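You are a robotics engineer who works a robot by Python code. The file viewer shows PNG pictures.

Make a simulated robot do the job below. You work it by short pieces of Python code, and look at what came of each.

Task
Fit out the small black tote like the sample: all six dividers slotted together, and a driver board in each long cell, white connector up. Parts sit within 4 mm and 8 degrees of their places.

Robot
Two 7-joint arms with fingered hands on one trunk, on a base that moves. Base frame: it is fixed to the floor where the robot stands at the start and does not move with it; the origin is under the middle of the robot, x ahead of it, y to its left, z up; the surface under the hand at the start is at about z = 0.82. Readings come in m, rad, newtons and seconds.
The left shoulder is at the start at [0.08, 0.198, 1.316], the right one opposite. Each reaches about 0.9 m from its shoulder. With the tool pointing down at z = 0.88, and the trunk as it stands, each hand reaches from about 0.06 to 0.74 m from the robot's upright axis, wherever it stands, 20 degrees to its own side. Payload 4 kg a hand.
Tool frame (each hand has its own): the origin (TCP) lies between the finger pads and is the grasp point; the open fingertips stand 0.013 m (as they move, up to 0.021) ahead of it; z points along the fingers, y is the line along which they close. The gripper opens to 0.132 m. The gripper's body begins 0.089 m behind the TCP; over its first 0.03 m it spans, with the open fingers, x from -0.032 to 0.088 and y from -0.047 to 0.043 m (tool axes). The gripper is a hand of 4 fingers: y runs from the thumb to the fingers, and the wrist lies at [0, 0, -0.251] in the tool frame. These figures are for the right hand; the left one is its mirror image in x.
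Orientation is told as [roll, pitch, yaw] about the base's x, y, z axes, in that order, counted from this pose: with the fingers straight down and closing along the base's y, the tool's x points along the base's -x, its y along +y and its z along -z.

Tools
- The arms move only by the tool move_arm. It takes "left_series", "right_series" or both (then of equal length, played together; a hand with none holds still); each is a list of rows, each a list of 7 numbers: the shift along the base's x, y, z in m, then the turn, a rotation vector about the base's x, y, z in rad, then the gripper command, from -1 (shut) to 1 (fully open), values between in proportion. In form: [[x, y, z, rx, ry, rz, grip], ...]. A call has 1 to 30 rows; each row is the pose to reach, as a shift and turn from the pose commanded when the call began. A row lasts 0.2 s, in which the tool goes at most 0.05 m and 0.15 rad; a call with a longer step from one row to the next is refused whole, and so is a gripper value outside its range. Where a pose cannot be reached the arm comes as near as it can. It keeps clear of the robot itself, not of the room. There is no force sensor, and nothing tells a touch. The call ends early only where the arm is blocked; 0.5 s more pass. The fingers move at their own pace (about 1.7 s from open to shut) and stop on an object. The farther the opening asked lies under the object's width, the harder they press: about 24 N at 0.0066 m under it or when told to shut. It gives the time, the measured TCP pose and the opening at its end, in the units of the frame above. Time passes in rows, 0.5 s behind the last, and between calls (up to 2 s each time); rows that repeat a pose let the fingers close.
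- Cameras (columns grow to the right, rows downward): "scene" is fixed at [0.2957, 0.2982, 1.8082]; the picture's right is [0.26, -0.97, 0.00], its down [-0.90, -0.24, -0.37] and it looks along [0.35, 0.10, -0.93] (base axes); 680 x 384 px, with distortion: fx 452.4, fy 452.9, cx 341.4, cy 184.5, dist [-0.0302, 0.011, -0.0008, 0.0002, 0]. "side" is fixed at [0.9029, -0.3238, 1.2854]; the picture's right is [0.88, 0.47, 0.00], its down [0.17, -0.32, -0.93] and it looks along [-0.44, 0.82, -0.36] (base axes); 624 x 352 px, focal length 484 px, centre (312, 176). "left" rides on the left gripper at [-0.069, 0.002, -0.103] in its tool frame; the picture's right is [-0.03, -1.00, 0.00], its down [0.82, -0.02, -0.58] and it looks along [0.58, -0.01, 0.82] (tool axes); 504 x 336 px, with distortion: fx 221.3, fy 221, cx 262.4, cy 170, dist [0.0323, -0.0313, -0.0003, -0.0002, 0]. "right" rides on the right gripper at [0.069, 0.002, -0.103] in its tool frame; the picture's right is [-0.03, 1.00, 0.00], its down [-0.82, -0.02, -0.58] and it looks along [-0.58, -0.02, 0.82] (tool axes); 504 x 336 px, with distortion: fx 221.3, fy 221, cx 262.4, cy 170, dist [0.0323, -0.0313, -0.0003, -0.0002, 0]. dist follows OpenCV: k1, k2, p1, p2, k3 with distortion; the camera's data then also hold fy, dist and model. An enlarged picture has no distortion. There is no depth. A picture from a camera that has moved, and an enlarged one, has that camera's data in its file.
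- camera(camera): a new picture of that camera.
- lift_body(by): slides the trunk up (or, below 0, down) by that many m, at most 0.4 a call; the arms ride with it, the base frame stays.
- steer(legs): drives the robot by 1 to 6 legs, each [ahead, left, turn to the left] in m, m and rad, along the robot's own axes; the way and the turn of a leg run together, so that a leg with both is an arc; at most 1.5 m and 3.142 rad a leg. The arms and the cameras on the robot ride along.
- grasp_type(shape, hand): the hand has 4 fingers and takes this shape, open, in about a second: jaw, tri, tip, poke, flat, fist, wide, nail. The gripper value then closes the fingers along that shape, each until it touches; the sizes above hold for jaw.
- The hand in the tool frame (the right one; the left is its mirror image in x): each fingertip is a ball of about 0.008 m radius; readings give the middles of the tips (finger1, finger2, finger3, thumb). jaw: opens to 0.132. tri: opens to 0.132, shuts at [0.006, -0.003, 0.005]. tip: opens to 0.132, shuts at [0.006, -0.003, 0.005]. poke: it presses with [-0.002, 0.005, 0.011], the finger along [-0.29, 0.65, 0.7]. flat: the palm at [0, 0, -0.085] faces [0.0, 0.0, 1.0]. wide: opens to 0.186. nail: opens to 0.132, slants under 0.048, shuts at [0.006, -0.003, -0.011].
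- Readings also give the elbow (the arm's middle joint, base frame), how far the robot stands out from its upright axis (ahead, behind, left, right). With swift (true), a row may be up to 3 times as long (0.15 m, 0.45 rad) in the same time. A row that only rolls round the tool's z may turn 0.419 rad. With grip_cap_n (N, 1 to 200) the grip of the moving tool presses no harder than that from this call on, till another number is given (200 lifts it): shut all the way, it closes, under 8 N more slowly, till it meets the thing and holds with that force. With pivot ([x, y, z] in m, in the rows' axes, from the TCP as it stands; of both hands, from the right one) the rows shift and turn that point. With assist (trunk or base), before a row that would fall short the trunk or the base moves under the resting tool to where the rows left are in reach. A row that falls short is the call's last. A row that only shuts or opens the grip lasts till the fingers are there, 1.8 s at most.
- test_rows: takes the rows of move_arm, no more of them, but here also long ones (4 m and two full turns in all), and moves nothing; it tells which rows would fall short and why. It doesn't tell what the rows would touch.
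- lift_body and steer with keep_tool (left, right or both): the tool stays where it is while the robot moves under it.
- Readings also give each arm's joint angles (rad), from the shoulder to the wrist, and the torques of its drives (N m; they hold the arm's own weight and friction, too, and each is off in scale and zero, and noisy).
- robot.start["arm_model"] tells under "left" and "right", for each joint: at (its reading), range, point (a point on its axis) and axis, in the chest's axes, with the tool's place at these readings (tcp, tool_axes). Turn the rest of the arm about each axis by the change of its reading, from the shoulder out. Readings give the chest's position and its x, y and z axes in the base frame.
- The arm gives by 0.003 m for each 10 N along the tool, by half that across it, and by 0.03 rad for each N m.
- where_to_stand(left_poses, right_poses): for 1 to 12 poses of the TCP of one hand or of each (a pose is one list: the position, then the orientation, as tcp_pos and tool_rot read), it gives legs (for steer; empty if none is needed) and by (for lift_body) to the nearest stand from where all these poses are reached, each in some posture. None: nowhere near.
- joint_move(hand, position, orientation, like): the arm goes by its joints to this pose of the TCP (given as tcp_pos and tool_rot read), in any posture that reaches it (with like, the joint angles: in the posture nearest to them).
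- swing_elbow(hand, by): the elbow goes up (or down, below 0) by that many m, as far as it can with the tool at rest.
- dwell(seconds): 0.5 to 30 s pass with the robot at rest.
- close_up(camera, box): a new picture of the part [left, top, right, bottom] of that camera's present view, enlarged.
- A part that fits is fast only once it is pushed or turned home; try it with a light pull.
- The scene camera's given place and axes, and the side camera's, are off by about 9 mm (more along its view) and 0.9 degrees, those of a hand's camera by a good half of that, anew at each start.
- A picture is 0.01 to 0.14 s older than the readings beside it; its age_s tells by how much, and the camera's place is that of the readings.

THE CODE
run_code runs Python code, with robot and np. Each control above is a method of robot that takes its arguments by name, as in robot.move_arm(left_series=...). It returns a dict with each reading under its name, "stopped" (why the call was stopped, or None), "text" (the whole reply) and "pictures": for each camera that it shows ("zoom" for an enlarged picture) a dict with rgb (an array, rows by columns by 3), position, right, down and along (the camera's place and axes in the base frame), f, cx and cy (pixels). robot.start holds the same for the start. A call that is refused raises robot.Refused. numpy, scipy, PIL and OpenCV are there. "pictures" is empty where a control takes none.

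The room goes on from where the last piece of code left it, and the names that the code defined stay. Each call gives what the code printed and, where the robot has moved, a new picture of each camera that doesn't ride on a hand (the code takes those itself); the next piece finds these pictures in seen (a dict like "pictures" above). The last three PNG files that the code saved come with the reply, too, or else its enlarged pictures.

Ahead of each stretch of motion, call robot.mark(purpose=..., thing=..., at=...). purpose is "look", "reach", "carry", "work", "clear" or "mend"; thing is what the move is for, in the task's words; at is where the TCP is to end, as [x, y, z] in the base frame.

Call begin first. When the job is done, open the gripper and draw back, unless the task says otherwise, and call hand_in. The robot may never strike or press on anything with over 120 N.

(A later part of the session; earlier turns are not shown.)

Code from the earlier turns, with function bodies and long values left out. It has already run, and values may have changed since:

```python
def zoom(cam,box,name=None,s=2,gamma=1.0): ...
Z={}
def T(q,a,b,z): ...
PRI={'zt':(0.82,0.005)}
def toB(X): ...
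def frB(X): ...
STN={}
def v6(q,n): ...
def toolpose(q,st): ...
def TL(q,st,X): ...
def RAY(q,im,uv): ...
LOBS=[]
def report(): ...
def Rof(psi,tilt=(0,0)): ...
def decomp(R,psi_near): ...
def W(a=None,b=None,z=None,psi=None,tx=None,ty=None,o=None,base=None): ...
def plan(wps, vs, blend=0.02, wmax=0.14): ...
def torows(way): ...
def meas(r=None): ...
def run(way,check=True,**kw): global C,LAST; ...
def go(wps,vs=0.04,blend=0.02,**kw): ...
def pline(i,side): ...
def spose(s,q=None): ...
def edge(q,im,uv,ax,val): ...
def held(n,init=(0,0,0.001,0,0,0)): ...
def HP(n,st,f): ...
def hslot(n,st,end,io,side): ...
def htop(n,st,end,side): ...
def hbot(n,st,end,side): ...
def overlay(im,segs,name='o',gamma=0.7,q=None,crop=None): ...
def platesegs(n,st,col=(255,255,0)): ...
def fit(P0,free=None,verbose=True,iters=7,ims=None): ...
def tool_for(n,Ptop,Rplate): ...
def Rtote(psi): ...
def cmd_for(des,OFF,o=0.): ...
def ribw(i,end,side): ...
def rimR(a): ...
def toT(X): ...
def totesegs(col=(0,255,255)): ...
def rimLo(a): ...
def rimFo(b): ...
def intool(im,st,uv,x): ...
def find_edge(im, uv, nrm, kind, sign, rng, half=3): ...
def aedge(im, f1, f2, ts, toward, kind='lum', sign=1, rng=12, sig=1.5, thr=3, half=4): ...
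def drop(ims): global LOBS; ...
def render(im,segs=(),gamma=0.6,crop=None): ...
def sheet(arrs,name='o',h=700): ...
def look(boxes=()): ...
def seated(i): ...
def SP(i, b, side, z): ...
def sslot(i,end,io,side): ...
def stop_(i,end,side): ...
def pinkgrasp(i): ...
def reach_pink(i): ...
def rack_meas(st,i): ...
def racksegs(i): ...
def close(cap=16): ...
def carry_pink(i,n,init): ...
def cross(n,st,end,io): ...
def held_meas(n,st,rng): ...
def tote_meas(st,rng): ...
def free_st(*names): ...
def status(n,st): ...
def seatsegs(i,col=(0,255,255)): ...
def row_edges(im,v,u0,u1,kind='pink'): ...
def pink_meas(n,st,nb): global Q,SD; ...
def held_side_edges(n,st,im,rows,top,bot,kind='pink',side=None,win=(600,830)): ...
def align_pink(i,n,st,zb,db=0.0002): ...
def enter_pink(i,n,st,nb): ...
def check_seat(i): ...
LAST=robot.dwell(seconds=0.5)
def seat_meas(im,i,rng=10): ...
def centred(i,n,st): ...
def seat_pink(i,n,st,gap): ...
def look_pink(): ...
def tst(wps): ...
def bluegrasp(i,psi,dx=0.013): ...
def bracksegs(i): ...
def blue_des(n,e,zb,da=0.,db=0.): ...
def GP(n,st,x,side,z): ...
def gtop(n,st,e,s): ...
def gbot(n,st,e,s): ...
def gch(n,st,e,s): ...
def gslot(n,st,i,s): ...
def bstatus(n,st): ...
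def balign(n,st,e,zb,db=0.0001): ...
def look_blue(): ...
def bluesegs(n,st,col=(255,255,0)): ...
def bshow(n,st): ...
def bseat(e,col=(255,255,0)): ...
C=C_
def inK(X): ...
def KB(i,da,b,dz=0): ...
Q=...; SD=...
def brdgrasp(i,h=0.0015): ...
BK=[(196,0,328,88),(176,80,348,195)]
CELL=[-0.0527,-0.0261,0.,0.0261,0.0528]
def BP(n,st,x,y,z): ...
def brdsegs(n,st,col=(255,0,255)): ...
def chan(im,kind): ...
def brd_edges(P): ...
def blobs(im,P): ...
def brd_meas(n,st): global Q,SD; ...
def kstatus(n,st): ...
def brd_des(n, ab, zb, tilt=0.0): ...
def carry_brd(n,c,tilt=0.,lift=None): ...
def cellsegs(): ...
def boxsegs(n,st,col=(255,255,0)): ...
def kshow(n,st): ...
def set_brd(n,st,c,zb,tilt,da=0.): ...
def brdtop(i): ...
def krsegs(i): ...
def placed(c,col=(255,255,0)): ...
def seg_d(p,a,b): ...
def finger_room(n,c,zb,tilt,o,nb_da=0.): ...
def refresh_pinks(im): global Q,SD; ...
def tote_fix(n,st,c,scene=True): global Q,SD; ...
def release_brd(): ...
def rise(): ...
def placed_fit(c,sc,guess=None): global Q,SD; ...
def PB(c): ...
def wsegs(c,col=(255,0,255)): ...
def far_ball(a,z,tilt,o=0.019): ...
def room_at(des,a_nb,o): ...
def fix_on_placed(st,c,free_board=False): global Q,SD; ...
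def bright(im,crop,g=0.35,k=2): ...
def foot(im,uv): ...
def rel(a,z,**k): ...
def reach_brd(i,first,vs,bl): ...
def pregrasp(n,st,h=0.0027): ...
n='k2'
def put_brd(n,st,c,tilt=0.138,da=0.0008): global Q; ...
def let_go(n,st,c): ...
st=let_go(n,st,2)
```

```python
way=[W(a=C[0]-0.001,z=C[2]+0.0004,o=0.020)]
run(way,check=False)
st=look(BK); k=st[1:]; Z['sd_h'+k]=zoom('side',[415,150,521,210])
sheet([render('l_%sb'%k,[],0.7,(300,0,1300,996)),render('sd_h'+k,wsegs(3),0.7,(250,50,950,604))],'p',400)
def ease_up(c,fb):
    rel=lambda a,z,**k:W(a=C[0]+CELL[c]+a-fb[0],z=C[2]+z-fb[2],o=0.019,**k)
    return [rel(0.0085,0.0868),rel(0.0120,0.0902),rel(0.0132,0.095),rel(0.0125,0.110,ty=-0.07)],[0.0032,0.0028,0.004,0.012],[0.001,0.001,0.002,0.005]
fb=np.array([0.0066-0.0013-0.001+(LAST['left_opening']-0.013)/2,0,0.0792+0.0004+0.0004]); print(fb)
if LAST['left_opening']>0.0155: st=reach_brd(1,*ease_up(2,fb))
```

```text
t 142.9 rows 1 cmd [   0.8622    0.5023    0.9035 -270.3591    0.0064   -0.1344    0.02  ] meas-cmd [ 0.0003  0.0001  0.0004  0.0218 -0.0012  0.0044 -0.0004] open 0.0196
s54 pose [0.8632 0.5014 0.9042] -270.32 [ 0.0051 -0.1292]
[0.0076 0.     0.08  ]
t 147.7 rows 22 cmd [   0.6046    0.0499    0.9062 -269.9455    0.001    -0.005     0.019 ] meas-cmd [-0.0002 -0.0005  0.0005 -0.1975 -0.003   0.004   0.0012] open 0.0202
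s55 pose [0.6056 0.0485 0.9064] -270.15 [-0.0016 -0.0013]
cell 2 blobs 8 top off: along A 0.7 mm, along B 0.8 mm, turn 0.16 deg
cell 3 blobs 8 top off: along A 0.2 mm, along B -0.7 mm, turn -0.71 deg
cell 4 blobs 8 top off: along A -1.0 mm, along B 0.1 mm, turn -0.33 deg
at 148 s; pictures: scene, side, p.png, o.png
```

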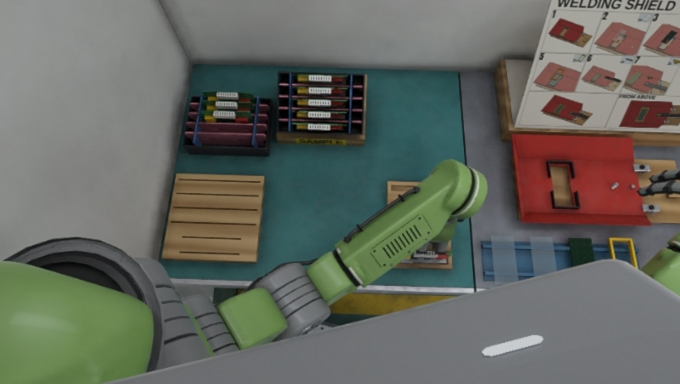

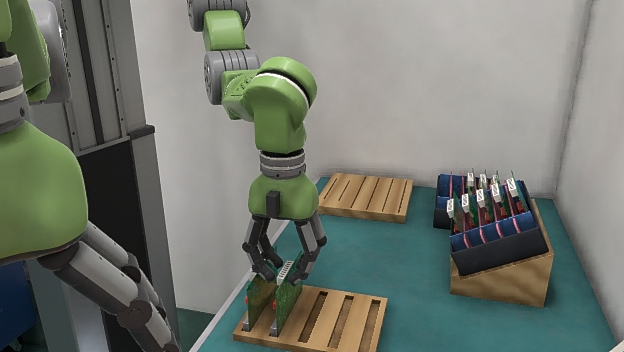

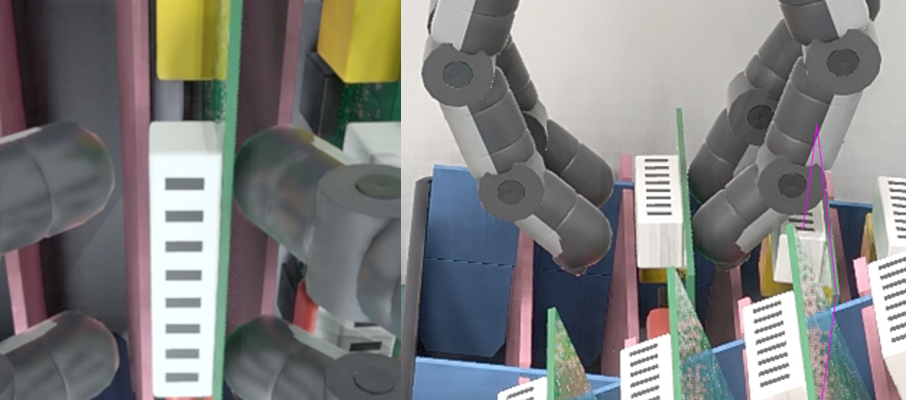

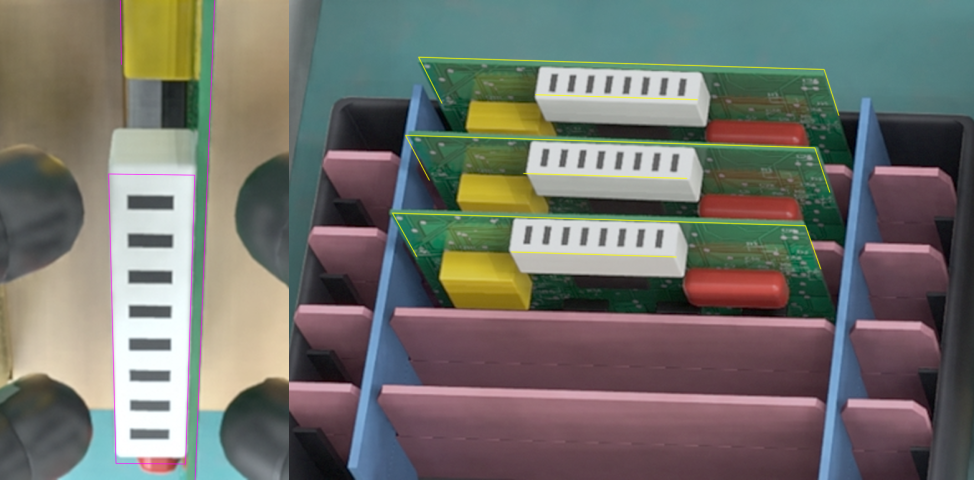

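```python
refresh_pinks('sc_t55') if False else None
n='k1'; pregrasp(n,st)
OFFT=np.array([0.0007,-0.0014,0.0003,0.0,-0.001,0.003])
st=carry_brd(n,1,lift=C[2]+0.016); brd_meas(n,st); tote_fix(n,st,1); kshow(n,st)
```

```text
cost 0.9 23
held [-0.0016  0.0001  0.0029  0.0083 -0.0001 -0.0027] sd [0.0006, 0.0, 0.001, 0.0045, 0.0145, 0.002]
top under TCP 0.0028 dz -0.0001 da 0.0001
t 149.4 rows 1 cmd [   0.6046    0.0499    0.9062 -269.9455    0.001    -0.005     0.    ] meas-cmd [-0.0002 -0.      0.0002 -0.3693 -0.003   0.003   0.0094] open 0.0094
t 154.1 rows 18 cmd [   0.8471    0.5013    0.9658 -270.0149    0.001    -0.003     0.    ] meas-cmd [ 0.0003 -0.0005 -0.0001 -0.1281 -0.      0.003   0.0096] open 0.0096
s56 pose [0.8484 0.5004 0.9657] -270.14 [ 0.0005 -0.0004]
blobs 5
cost 0.4 17
held [-0.0021  0.0001  0.0018  0.0022 -0.0039 -0.0153] sd [0.001, 0.0, 0.0016, 0.0067, 0.0216, 0.0029]
cost 3.7 33
held [-0.0019  0.0001  0.0021 -0.0017  0.003  -0.0149]
off [ 0.0005 -0.0011  0.0004 -0.065  -0.0007  0.0024]
bottom [-0.0273  0.0604  0.0634] top [-0.0272  0.0607  0.1434]
bottom [-0.0256 -0.0596  0.0637] top [-0.0255 -0.0593  0.1437]
at 154 s; pictures: scene, side, o.png
```

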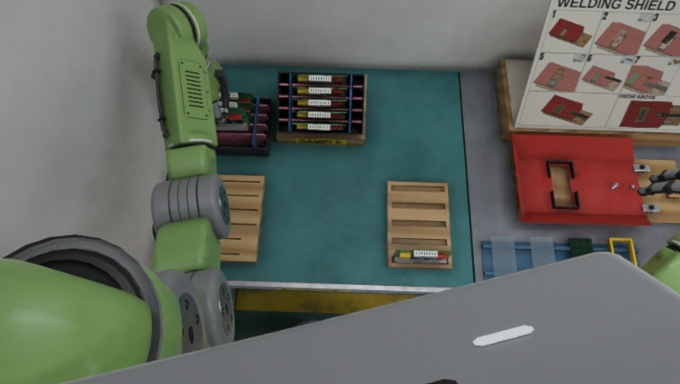

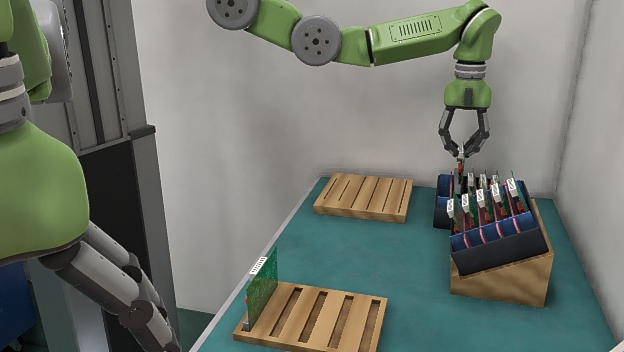

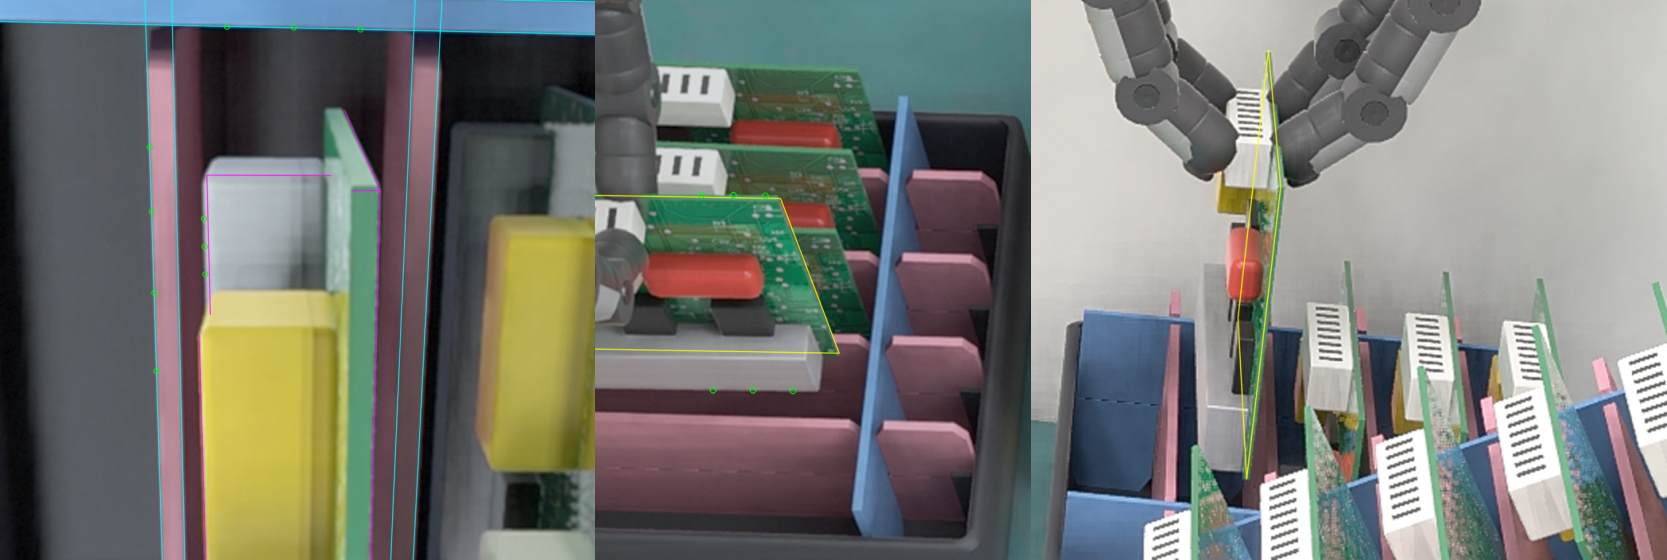

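```python
def put_brd(n,st,c,tilt=0.138,da=0.0005,zb=0.0028):
    r=set_brd(n,st,c,zb,tilt,da)
    if not r: return None
    print(LAST['left_joint torques'])
    st=look(BK); k=st[1:]; Z['sd_h'+k]=zoom('side',[415,150,521,210])
    PRI[n+'_2']=(Q[n+'_2'],0.0003); PRI[n+'_4']=(Q[n+'_4'],0.004)
    brd_meas(n,st); tote_fix(n,st,c,False)
    print('room',[room_at(spose(st),CELL[c+1]+Q['w%da'%(c+1)]-0.0063,o) for o in (0.007,0.016)])
    sheet([render('l_%sa'%k,brdsegs(n,st)+cellsegs(),0.7,(300,150,1300,996)),render('sd_h'+k,boxsegs(n,st)+wsegs(c+1),0.7,(150,50,850,604))],'o',480)
    return st
st=put_brd(n,st,1)
```

```text
t 156.0 rows 8 cmd [   0.8366    0.5006    0.9043 -270.7903    0.0037   -0.1421    0.    ] meas-cmd [-0.0001 -0.0013  0.0026 -0.0222  0.0044  0.005   0.0096] open 0.0096
[-0.58, 11.72, 10.99, 5.64, 0.14, -0.15, 0.02]
s57 pose [0.8379 0.4997 0.9064] -270.8 [ 0.0079 -0.1372]
blobs 6
cost 2.4 19
held [-0.002   0.0001  0.002  -0.0063  0.0043 -0.0153] sd [0.0002, 0.0, 0.0003, 0.0023, 0.0037, 0.0013]
cost 2.5 25
held [-0.002   0.0001  0.002  -0.0063  0.0043 -0.0153]
off [ 0.0015 -0.0012  0.0021 -0.0035  0.0041  0.0049]
bottom [-0.0253  0.0602  0.0047] top [-0.0357  0.0599  0.084 ]
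bottom [-0.0251 -0.0598  0.0043] top [-0.0355 -0.0601  0.0836]
room [5.3, 2.2]
at 156 s; pictures: scene, side, o.png
```

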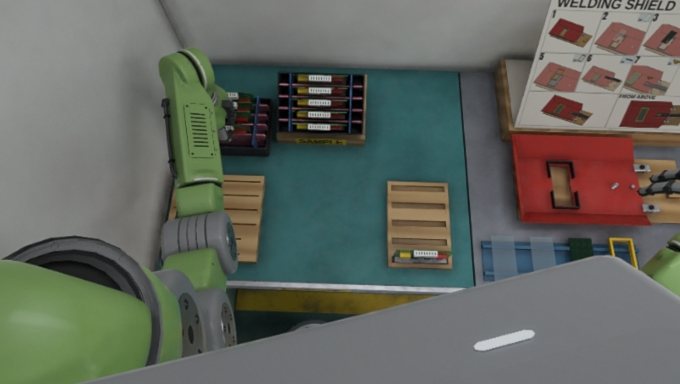

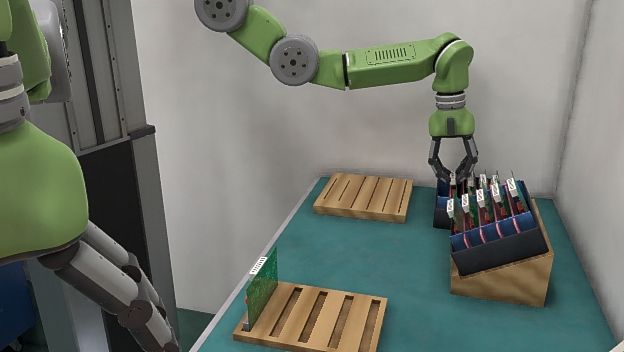

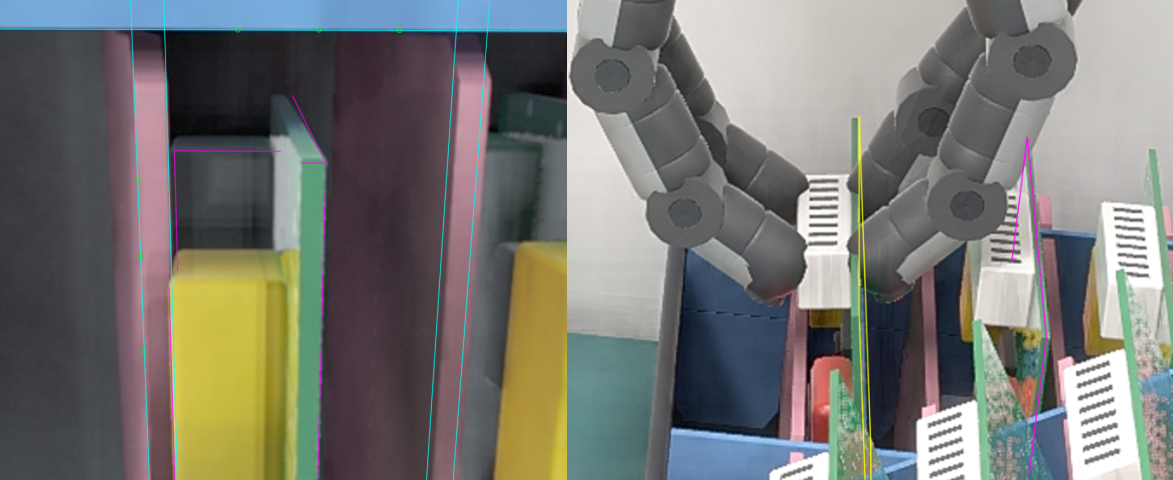

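```python
def let_go(n,st,c):
    robot.mark(purpose='clear',thing='driver board',at=[float(x) for x in frB(C[:3]+[0,0,0.02])])
    run([W(o=0.0185)],check=False)
    o=LAST['left_opening']; fb=toT(TL(Q,st,[0,-(o/2+0.0078),0.0052]))+[-0.0004,0,-0.0006]; print('opening',o,'far ball',fb.round(4))
    s2=look(BK); sheet([render('l_%sa'%s2[1:],cellsegs(),0.7,(300,150,1300,996)),render('l_%sb'%s2[1:],[],0.7,(300,0,1300,996))],'p',360)
    return fb
fb=let_go(n,st,1)
if LAST['left_opening']>0.0152: st=reach_brd(0,*ease_up(1,fb))
```

```text
t 157.2 rows 1 cmd [   0.8366    0.5006    0.9043 -270.7903    0.0037   -0.1421    0.0185] meas-cmd [-0.0003  0.0002 -0.0002 -0.0144  0.0024  0.0051 -0.0002] open 0.0183
opening 0.0183 far ball [-0.0187 -0.0022  0.0823]
s58 pose [0.837  0.4997 0.9049] -270.79 [ 0.0066 -0.1373]
t 162.5 rows 21 cmd [   0.5625    0.0499    0.9062 -269.9455    0.001    -0.005     0.019 ] meas-cmd [-0.0003 -0.0012  0.0004 -0.1975 -0.001   0.     -0.0006] open 0.0184
s59 pose [0.5629 0.0487 0.9067] -270.14 [ 0.0006 -0.0041]
cell 1 blobs 8 top off: along A 0.1 mm, along B 0.5 mm, turn 0.04 deg
cell 2 blobs 8 top off: along A 0.7 mm, along B 0.8 mm, turn 0.14 deg
cell 3 blobs 8 top off: along A 0.2 mm, along B -0.7 mm, turn -0.75 deg
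cell 4 blobs 8 top off: along A -1.0 mm, along B 0.1 mm, turn -0.33 deg
at 163 s; pictures: scene, side, p.png, o.png
```

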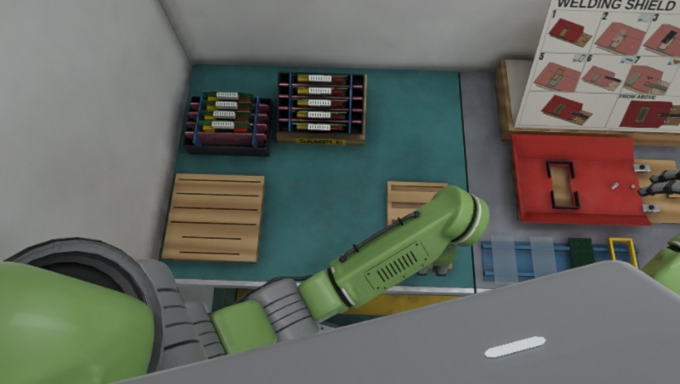

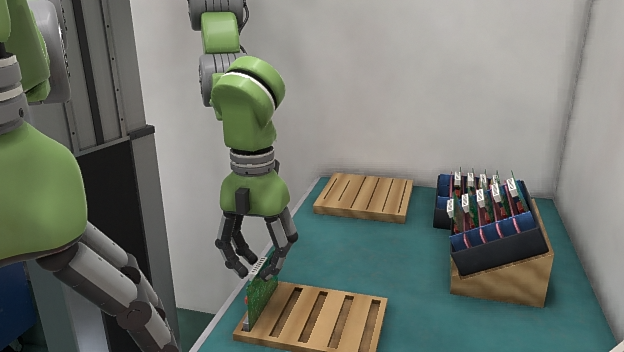

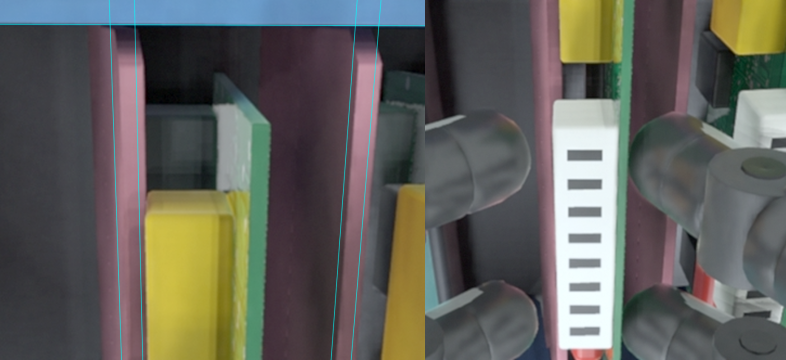

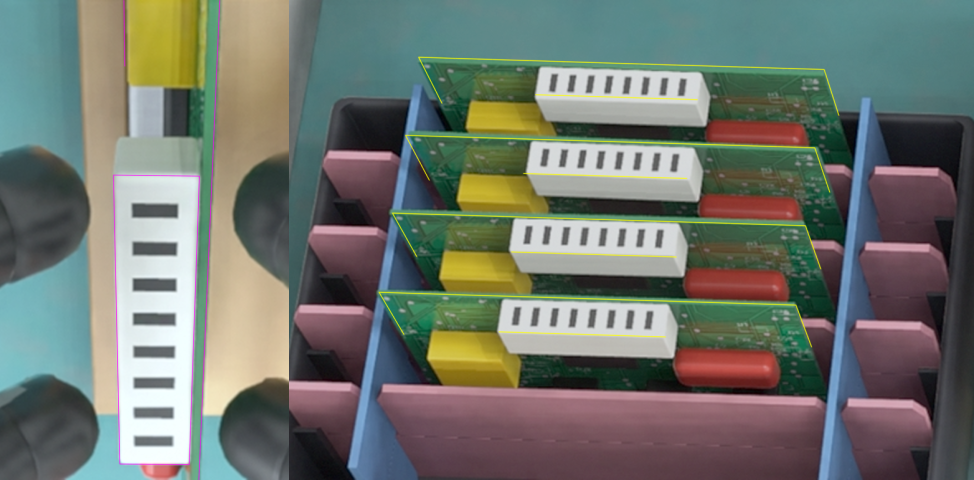

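```python
n='k0'; pregrasp(n,st)
OFFT=np.array([0.0005,-0.0012,0.0003,-0.05,-0.001,0.003])
st=carry_brd(n,0,lift=C[2]+0.016); brd_meas(n,st); tote_fix(n,st,0); kshow(n,st)
```

```text
cost 0.7 23
held [-0.0005 -0.0005  0.0026  0.0105 -0.0002 -0.0033] sd [0.0006, 0.0, 0.001, 0.0045, 0.0144, 0.002]
top under TCP 0.0028 dz -0.0001 da 0.0007
t 163.5 rows 1 cmd [   0.5625    0.0499    0.9062 -269.9455    0.001    -0.005     0.    ] meas-cmd [-0.0003 -0.0016  0.     -0.1977  0.001   0.002   0.0097] open 0.0097
t 168.1 rows 17 cmd [   0.8207    0.5022    0.9658 -269.9649    0.001    -0.003     0.    ] meas-cmd [ 0.0007 -0.001  -0.0003 -0.0635 -0.002   0.002   0.0097] open 0.0097
s60 pose [0.822  0.5018 0.9661] -270.02 [-0.0005 -0.0009]
blobs 6
cost 2.3 19
held [-0.0013 -0.0005  0.0014  0.0107 -0.0045 -0.0082] sd [0.0009, 0.0, 0.0013, 0.0059, 0.0191, 0.0027]
cost 31.7 35
  offl l_60a [892.920281   407.37530556] -13.8
held [ 0.0001 -0.0004  0.0037 -0.0013  0.0244 -0.0038]
off [ 0.0017 -0.0005 -0.0001 -0.1692 -0.0012  0.0004]
bottom [-0.051   0.0581  0.0599] top [-0.0511  0.0601  0.1399]
bottom [-0.0508 -0.0618  0.0629] top [-0.0509 -0.0599  0.1429]
at 168 s; pictures: scene, side, o.png
```

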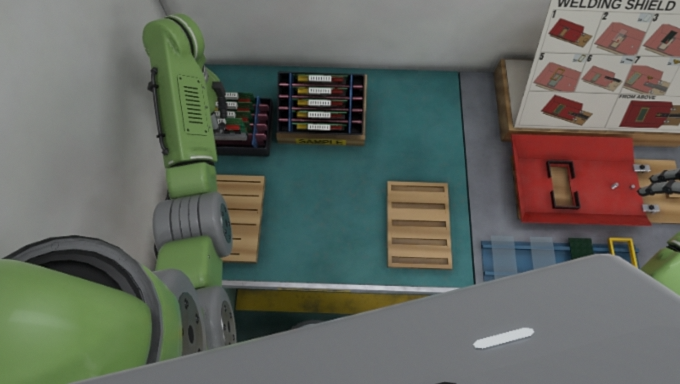

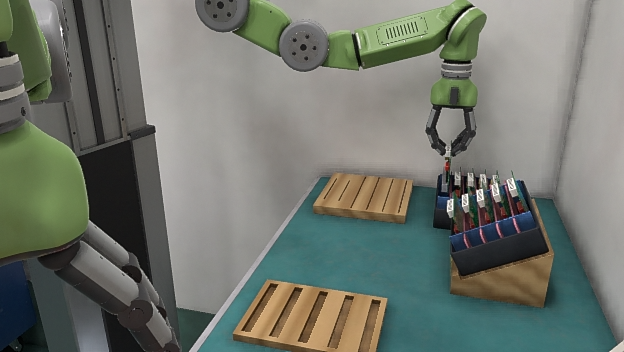

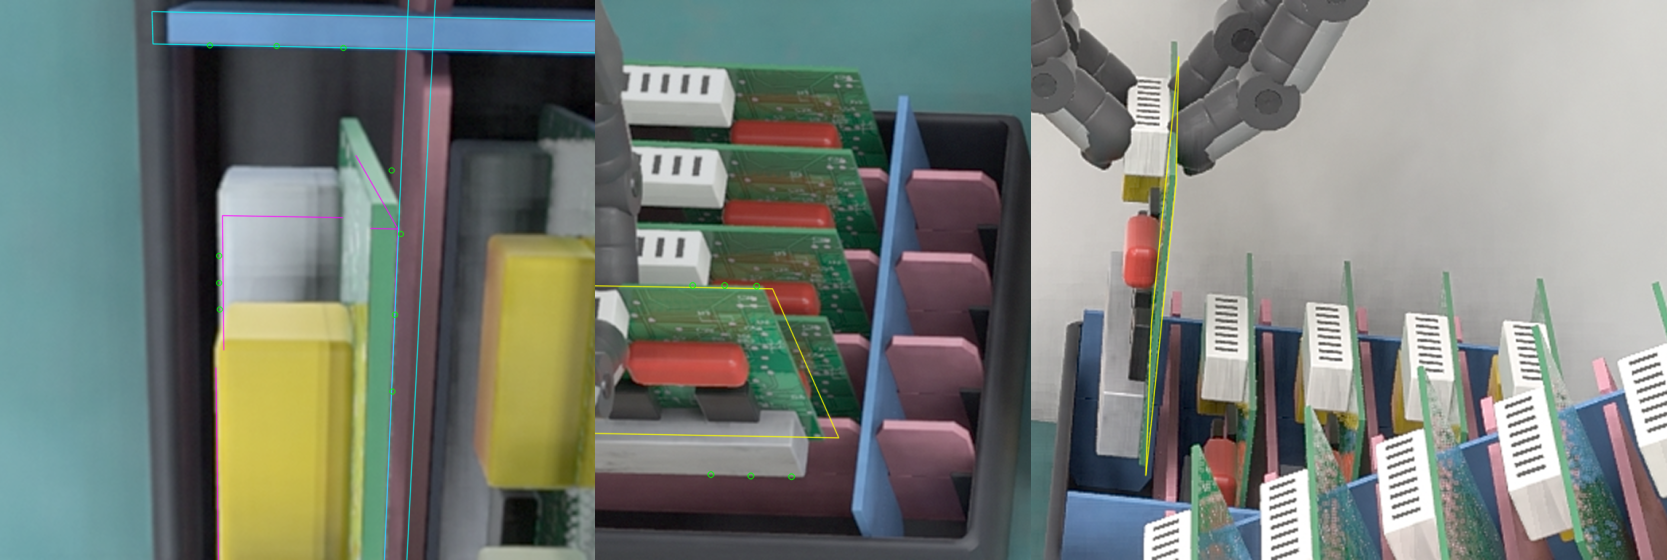

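```python
def tote_fix(n,st,c,scene=True):
    global Q,SD
    k=st[1:]; a,b,sc='l_%sa'%k,'l_%sb'%k,'sc_h'+k; P=lambda x,y,z:BP(n,st,x,y,z); E=brd_edges(P)
    base=[o for o in LOBS if o[0] in (a,b)]
    for it,rng in enumerate((26,12)):
        drop([a,b,sc]); LOBS.extend(base)
        aedge(a,stop_(0,-1,1),stop_(0,1,1),[0.7,0.74,0.78,0.81],(1,0),'red',-1,rng,3)
        bl=lambda x:(lambda q:T(q,x,q['pS']-q['pT']/2,q['fl']+q['pH']))
        aedge(a,bl(CELL[c]-0.008),bl(CELL[c]+0.008),[0.1,0.5,0.9],(0,1),'blue',-1,rng,4,thr=5)
        aedge(a,P(-0.056,0.0066,0.062),P(-0.045,0.0066,0.062),[0.3,0.5,0.7],(1,0),'lum',1,16,3,thr=4)
        aedge(a,*E['pcb_end'],[0.5],(0,1),'lum',-1,16,3,half=3)
        if scene:
            aedge(sc,P(0.054,0.0066,0.08),P(0.0,0.0066,0.08),[0.1,0.3,0.5],(0,1),'lum',-1,12,1.5,thr=4)
        Q,SD=fit(Q,free_st(n,st),verbose=it==1,ims=[a,b,sc],iters=4)
    print('held',v6(Q,n+'_').round(4)); kstatus(n,st)
for i in range(6): Q['%s_%d'%(st,i)]=0.
held(n,(-0.0012,-0.0005,0.0013,0.008,0.,-0.008)); PRI[n+'_4']=(0,0.005); PRI[n+'_2']=(0.0013,0.0006)
brd_meas(n,st); tote_fix(n,st,0); kshow(n,st)
```

```text
blobs 6
cost 2.4 19
held [-0.0013 -0.0005  0.0015  0.0102 -0.0011 -0.008 ] sd [0.0003, 0.0, 0.0004, 0.0025, 0.0046, 0.0013]
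cost 10.1 33
held [-0.0014 -0.0005  0.0013  0.0055 -0.0002 -0.0082]
off [ 0.0002 -0.0004  0.0003 -0.012  -0.0017  0.0031]
bottom [-0.0526  0.0617  0.0642] top [-0.053   0.0617  0.1442]
bottom [-0.0515 -0.0583  0.0643] top [-0.0519 -0.0583  0.1443]
at 168 s; pictures: o.png
```

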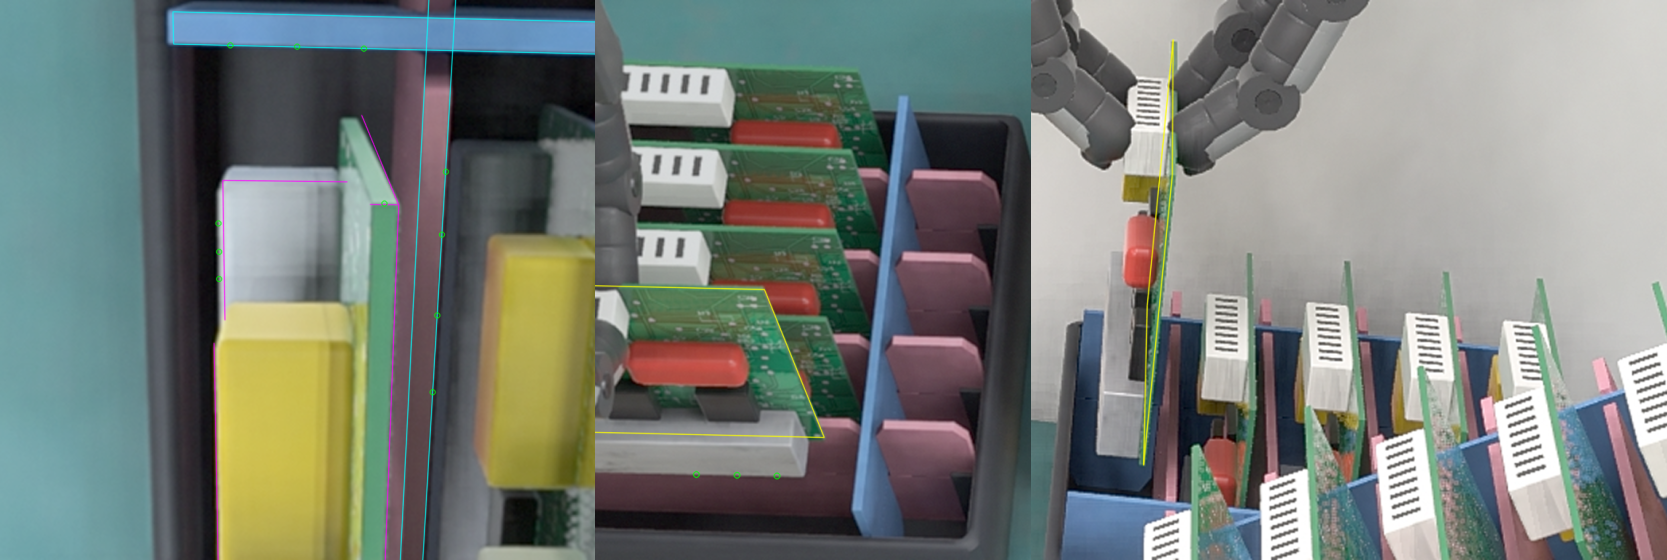

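```python
st=put_brd(n,st,0,tilt=0.138,da=0.0006,zb=0.0029)
```

```text
t 170.1 rows 8 cmd [   0.8099    0.5005    0.9036 -270.4756    0.0014   -0.1356    0.    ] meas-cmd [-0.0007 -0.0012  0.0014 -0.2021  0.002   0.0025  0.0097] open 0.0097
[-0.87, 9.73, 10.14, 5.11, 0.08, -0.06, 0.05]
s61 pose [0.8101 0.4998 0.905 ] -270.6 [ 0.0026 -0.1317]
blobs 6
cost 0.6 19
held [-0.0013 -0.0005  0.0013  0.0126 -0.0002 -0.0082] sd [0.0002, 0.0, 0.0003, 0.0023, 0.0037, 0.0012]
cost 2.5 30
held [-0.0014 -0.0005  0.0012  0.0106  0.0001 -0.0083]
off [-0.0001 -0.0013  0.0013 -0.1125  0.001   0.004 ]
bottom [-0.052   0.0594  0.0042] top [-0.0633  0.0592  0.0834]
bottom [-0.0522 -0.0606  0.0039] top [-0.0635 -0.0608  0.0831]
room [5.5, 2.4]
at 170 s; pictures: scene, side, o.png
```

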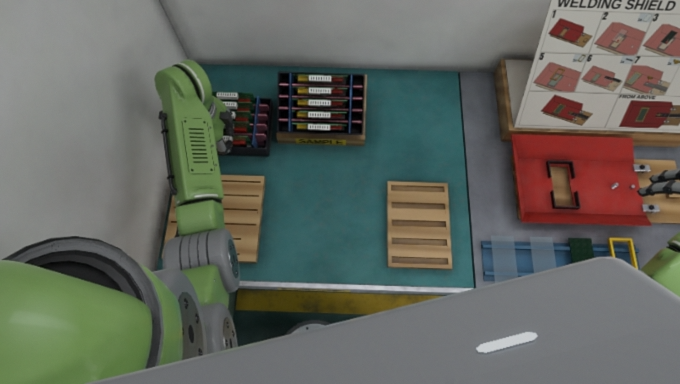

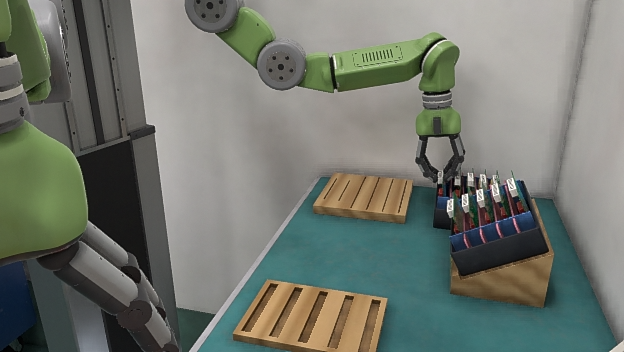

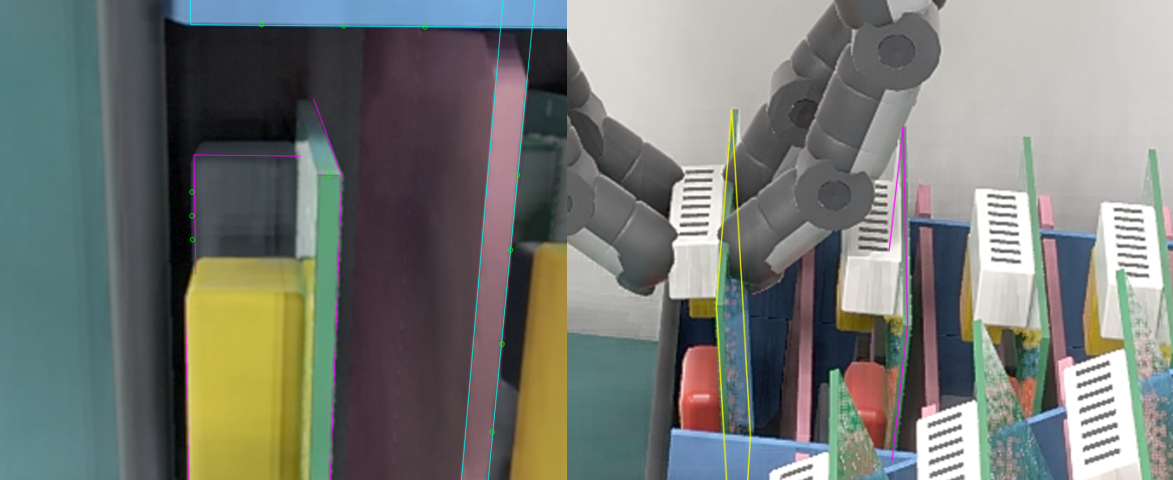

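```python
fb=let_go(n,st,0)
if LAST['left_opening']>0.0152:
    first,vs,bl=ease_up(0,fb); end=W(a=0.66,b=0.28,z=0.99,psi=-270,tx=0,ty=0,o=0.132)
    robot.mark(purpose='clear',thing='driver board',at=[float(x) for x in frB(end[:3])])
    go(first+[W(a=0.765,b=0.46,z=0.96,ty=-0.03,tx=0,o=0.04),end],vs+[0.03,0.04],blend=bl+[0.03])
    Z['sc_end']=zoom('scene',[175,86,283,160]); Z['sc_end2']=zoom('scene',[178,86,284,146]); Z['sd_end']=zoom('side',[420,160,526,220])
    sg=sum([placed_fit(c,'sc_end2',0.) for c in range(5)],[])
    sheet([render('sc_end',sum([placed(c) for c in range(5)],[])+bseat(1,(0,255,255))+bseat(-1,(0,255,255))+sum([seatsegs(i)[:2] for i in range(4)],[]),0.7,(150,0,1250,770))],'o',770)
    sheet([render('sd_end',sum([placed(c) for c in range(5)],[])+bseat(1,(0,255,255)),0.7,(100,50,1100,650))],'q',560)
```

```text
t 171.4 rows 1 cmd [   0.8099    0.5005    0.9036 -270.4756    0.0014   -0.1356    0.0185] meas-cmd [-0.0004 -0.0011  0.0012 -0.202   0.002   0.0035 -0.0014] open 0.0171
opening 0.0171 far ball [-0.0476 -0.0024  0.0807]
s62 pose [0.8103 0.4988 0.9044] -270.61 [ 0.0026 -0.1308]
t 175.4 rows 16 cmd [   0.66     0.28     0.99  -270.       0.       0.       0.132] meas-cmd [-0.0007 -0.0007  0.0005 -0.2576  0.002  -0.     -0.004 ] open 0.128
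cell 0 blobs 8 top off: along A 0.8 mm, along B -0.3 mm, turn -0.05 deg
cell 1 blobs 8 top off: along A 0.1 mm, along B 0.5 mm, turn -0.06 deg
cell 2 blobs 8 top off: along A 0.6 mm, along B 0.8 mm, turn 0.18 deg
cell 3 blobs 8 top off: along A 0.2 mm, along B -0.7 mm, turn -0.73 deg
cell 4 blobs 8 top off: along A -1.1 mm, along B 0.1 mm, turn -0.31 deg
at 175 s; pictures: scene, side, p.png, o.png, q.png
```

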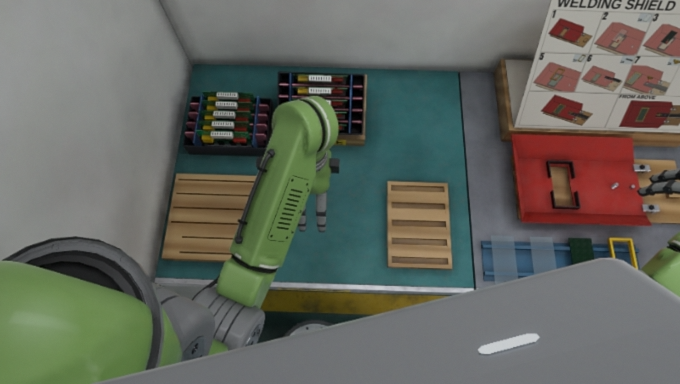

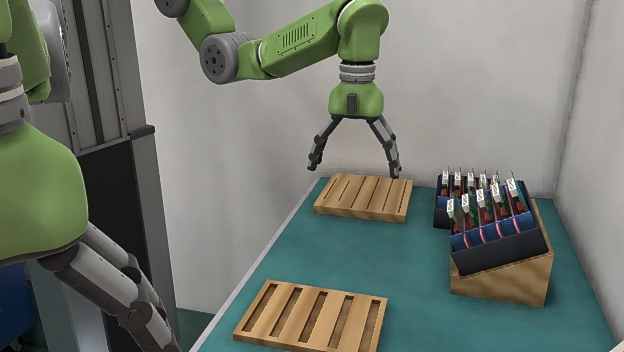

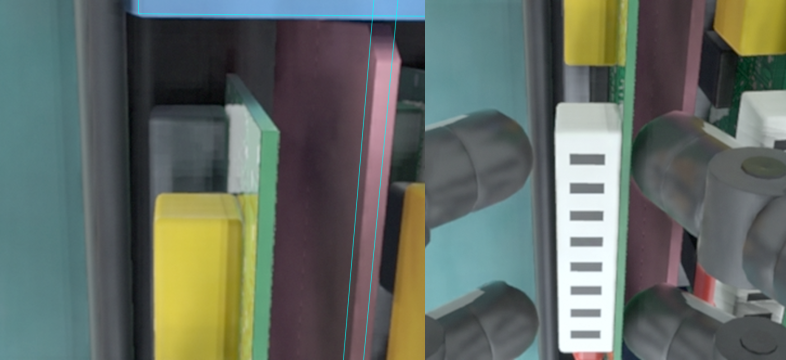

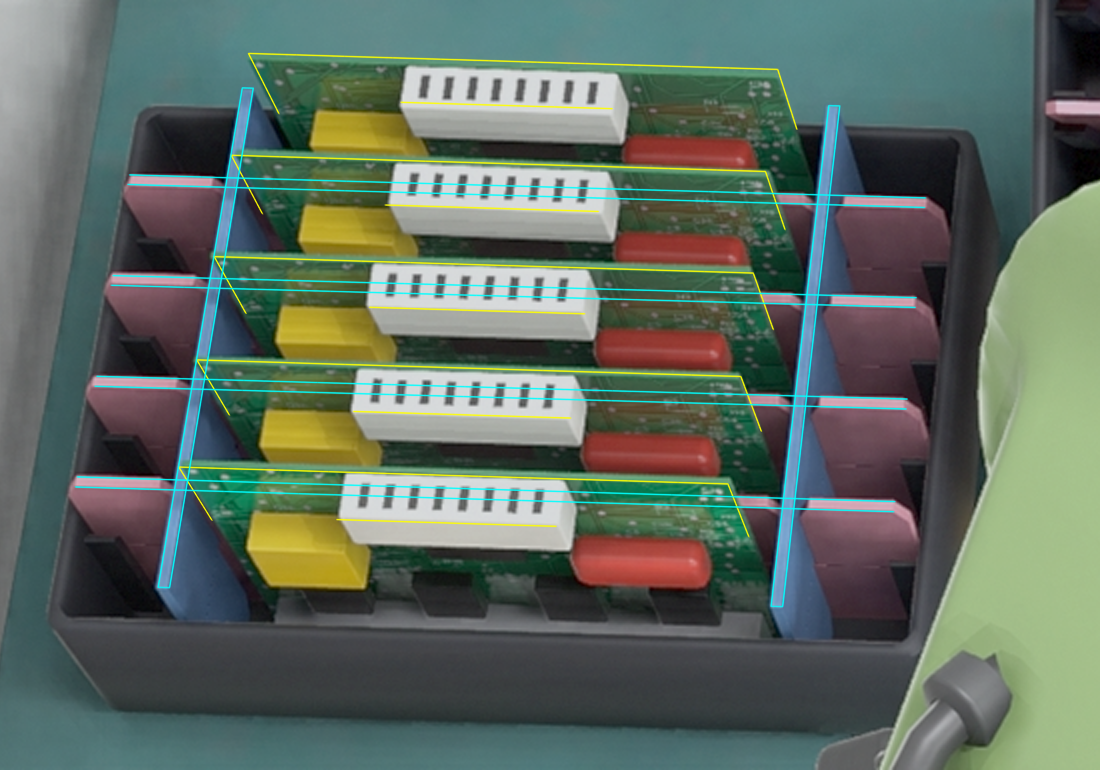

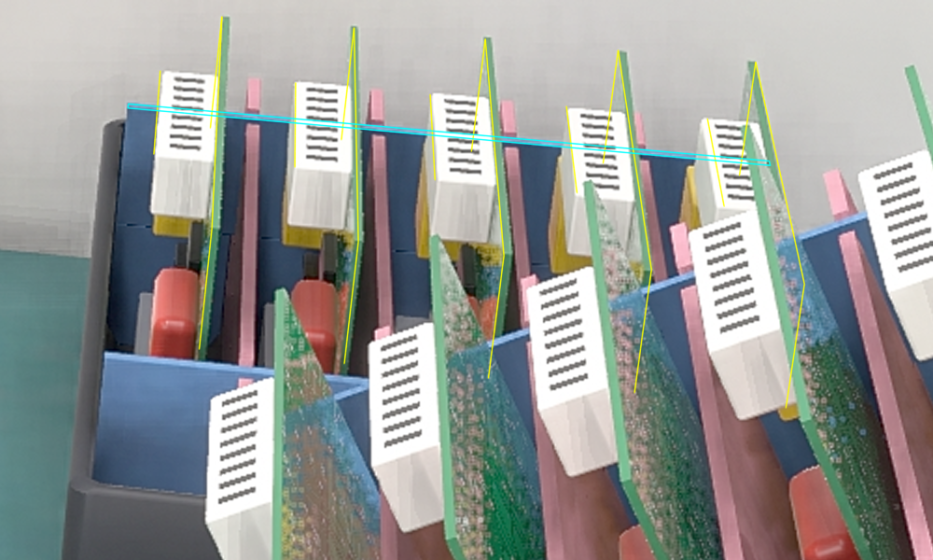

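Request:
hand_in()

```text
Handed in.
```

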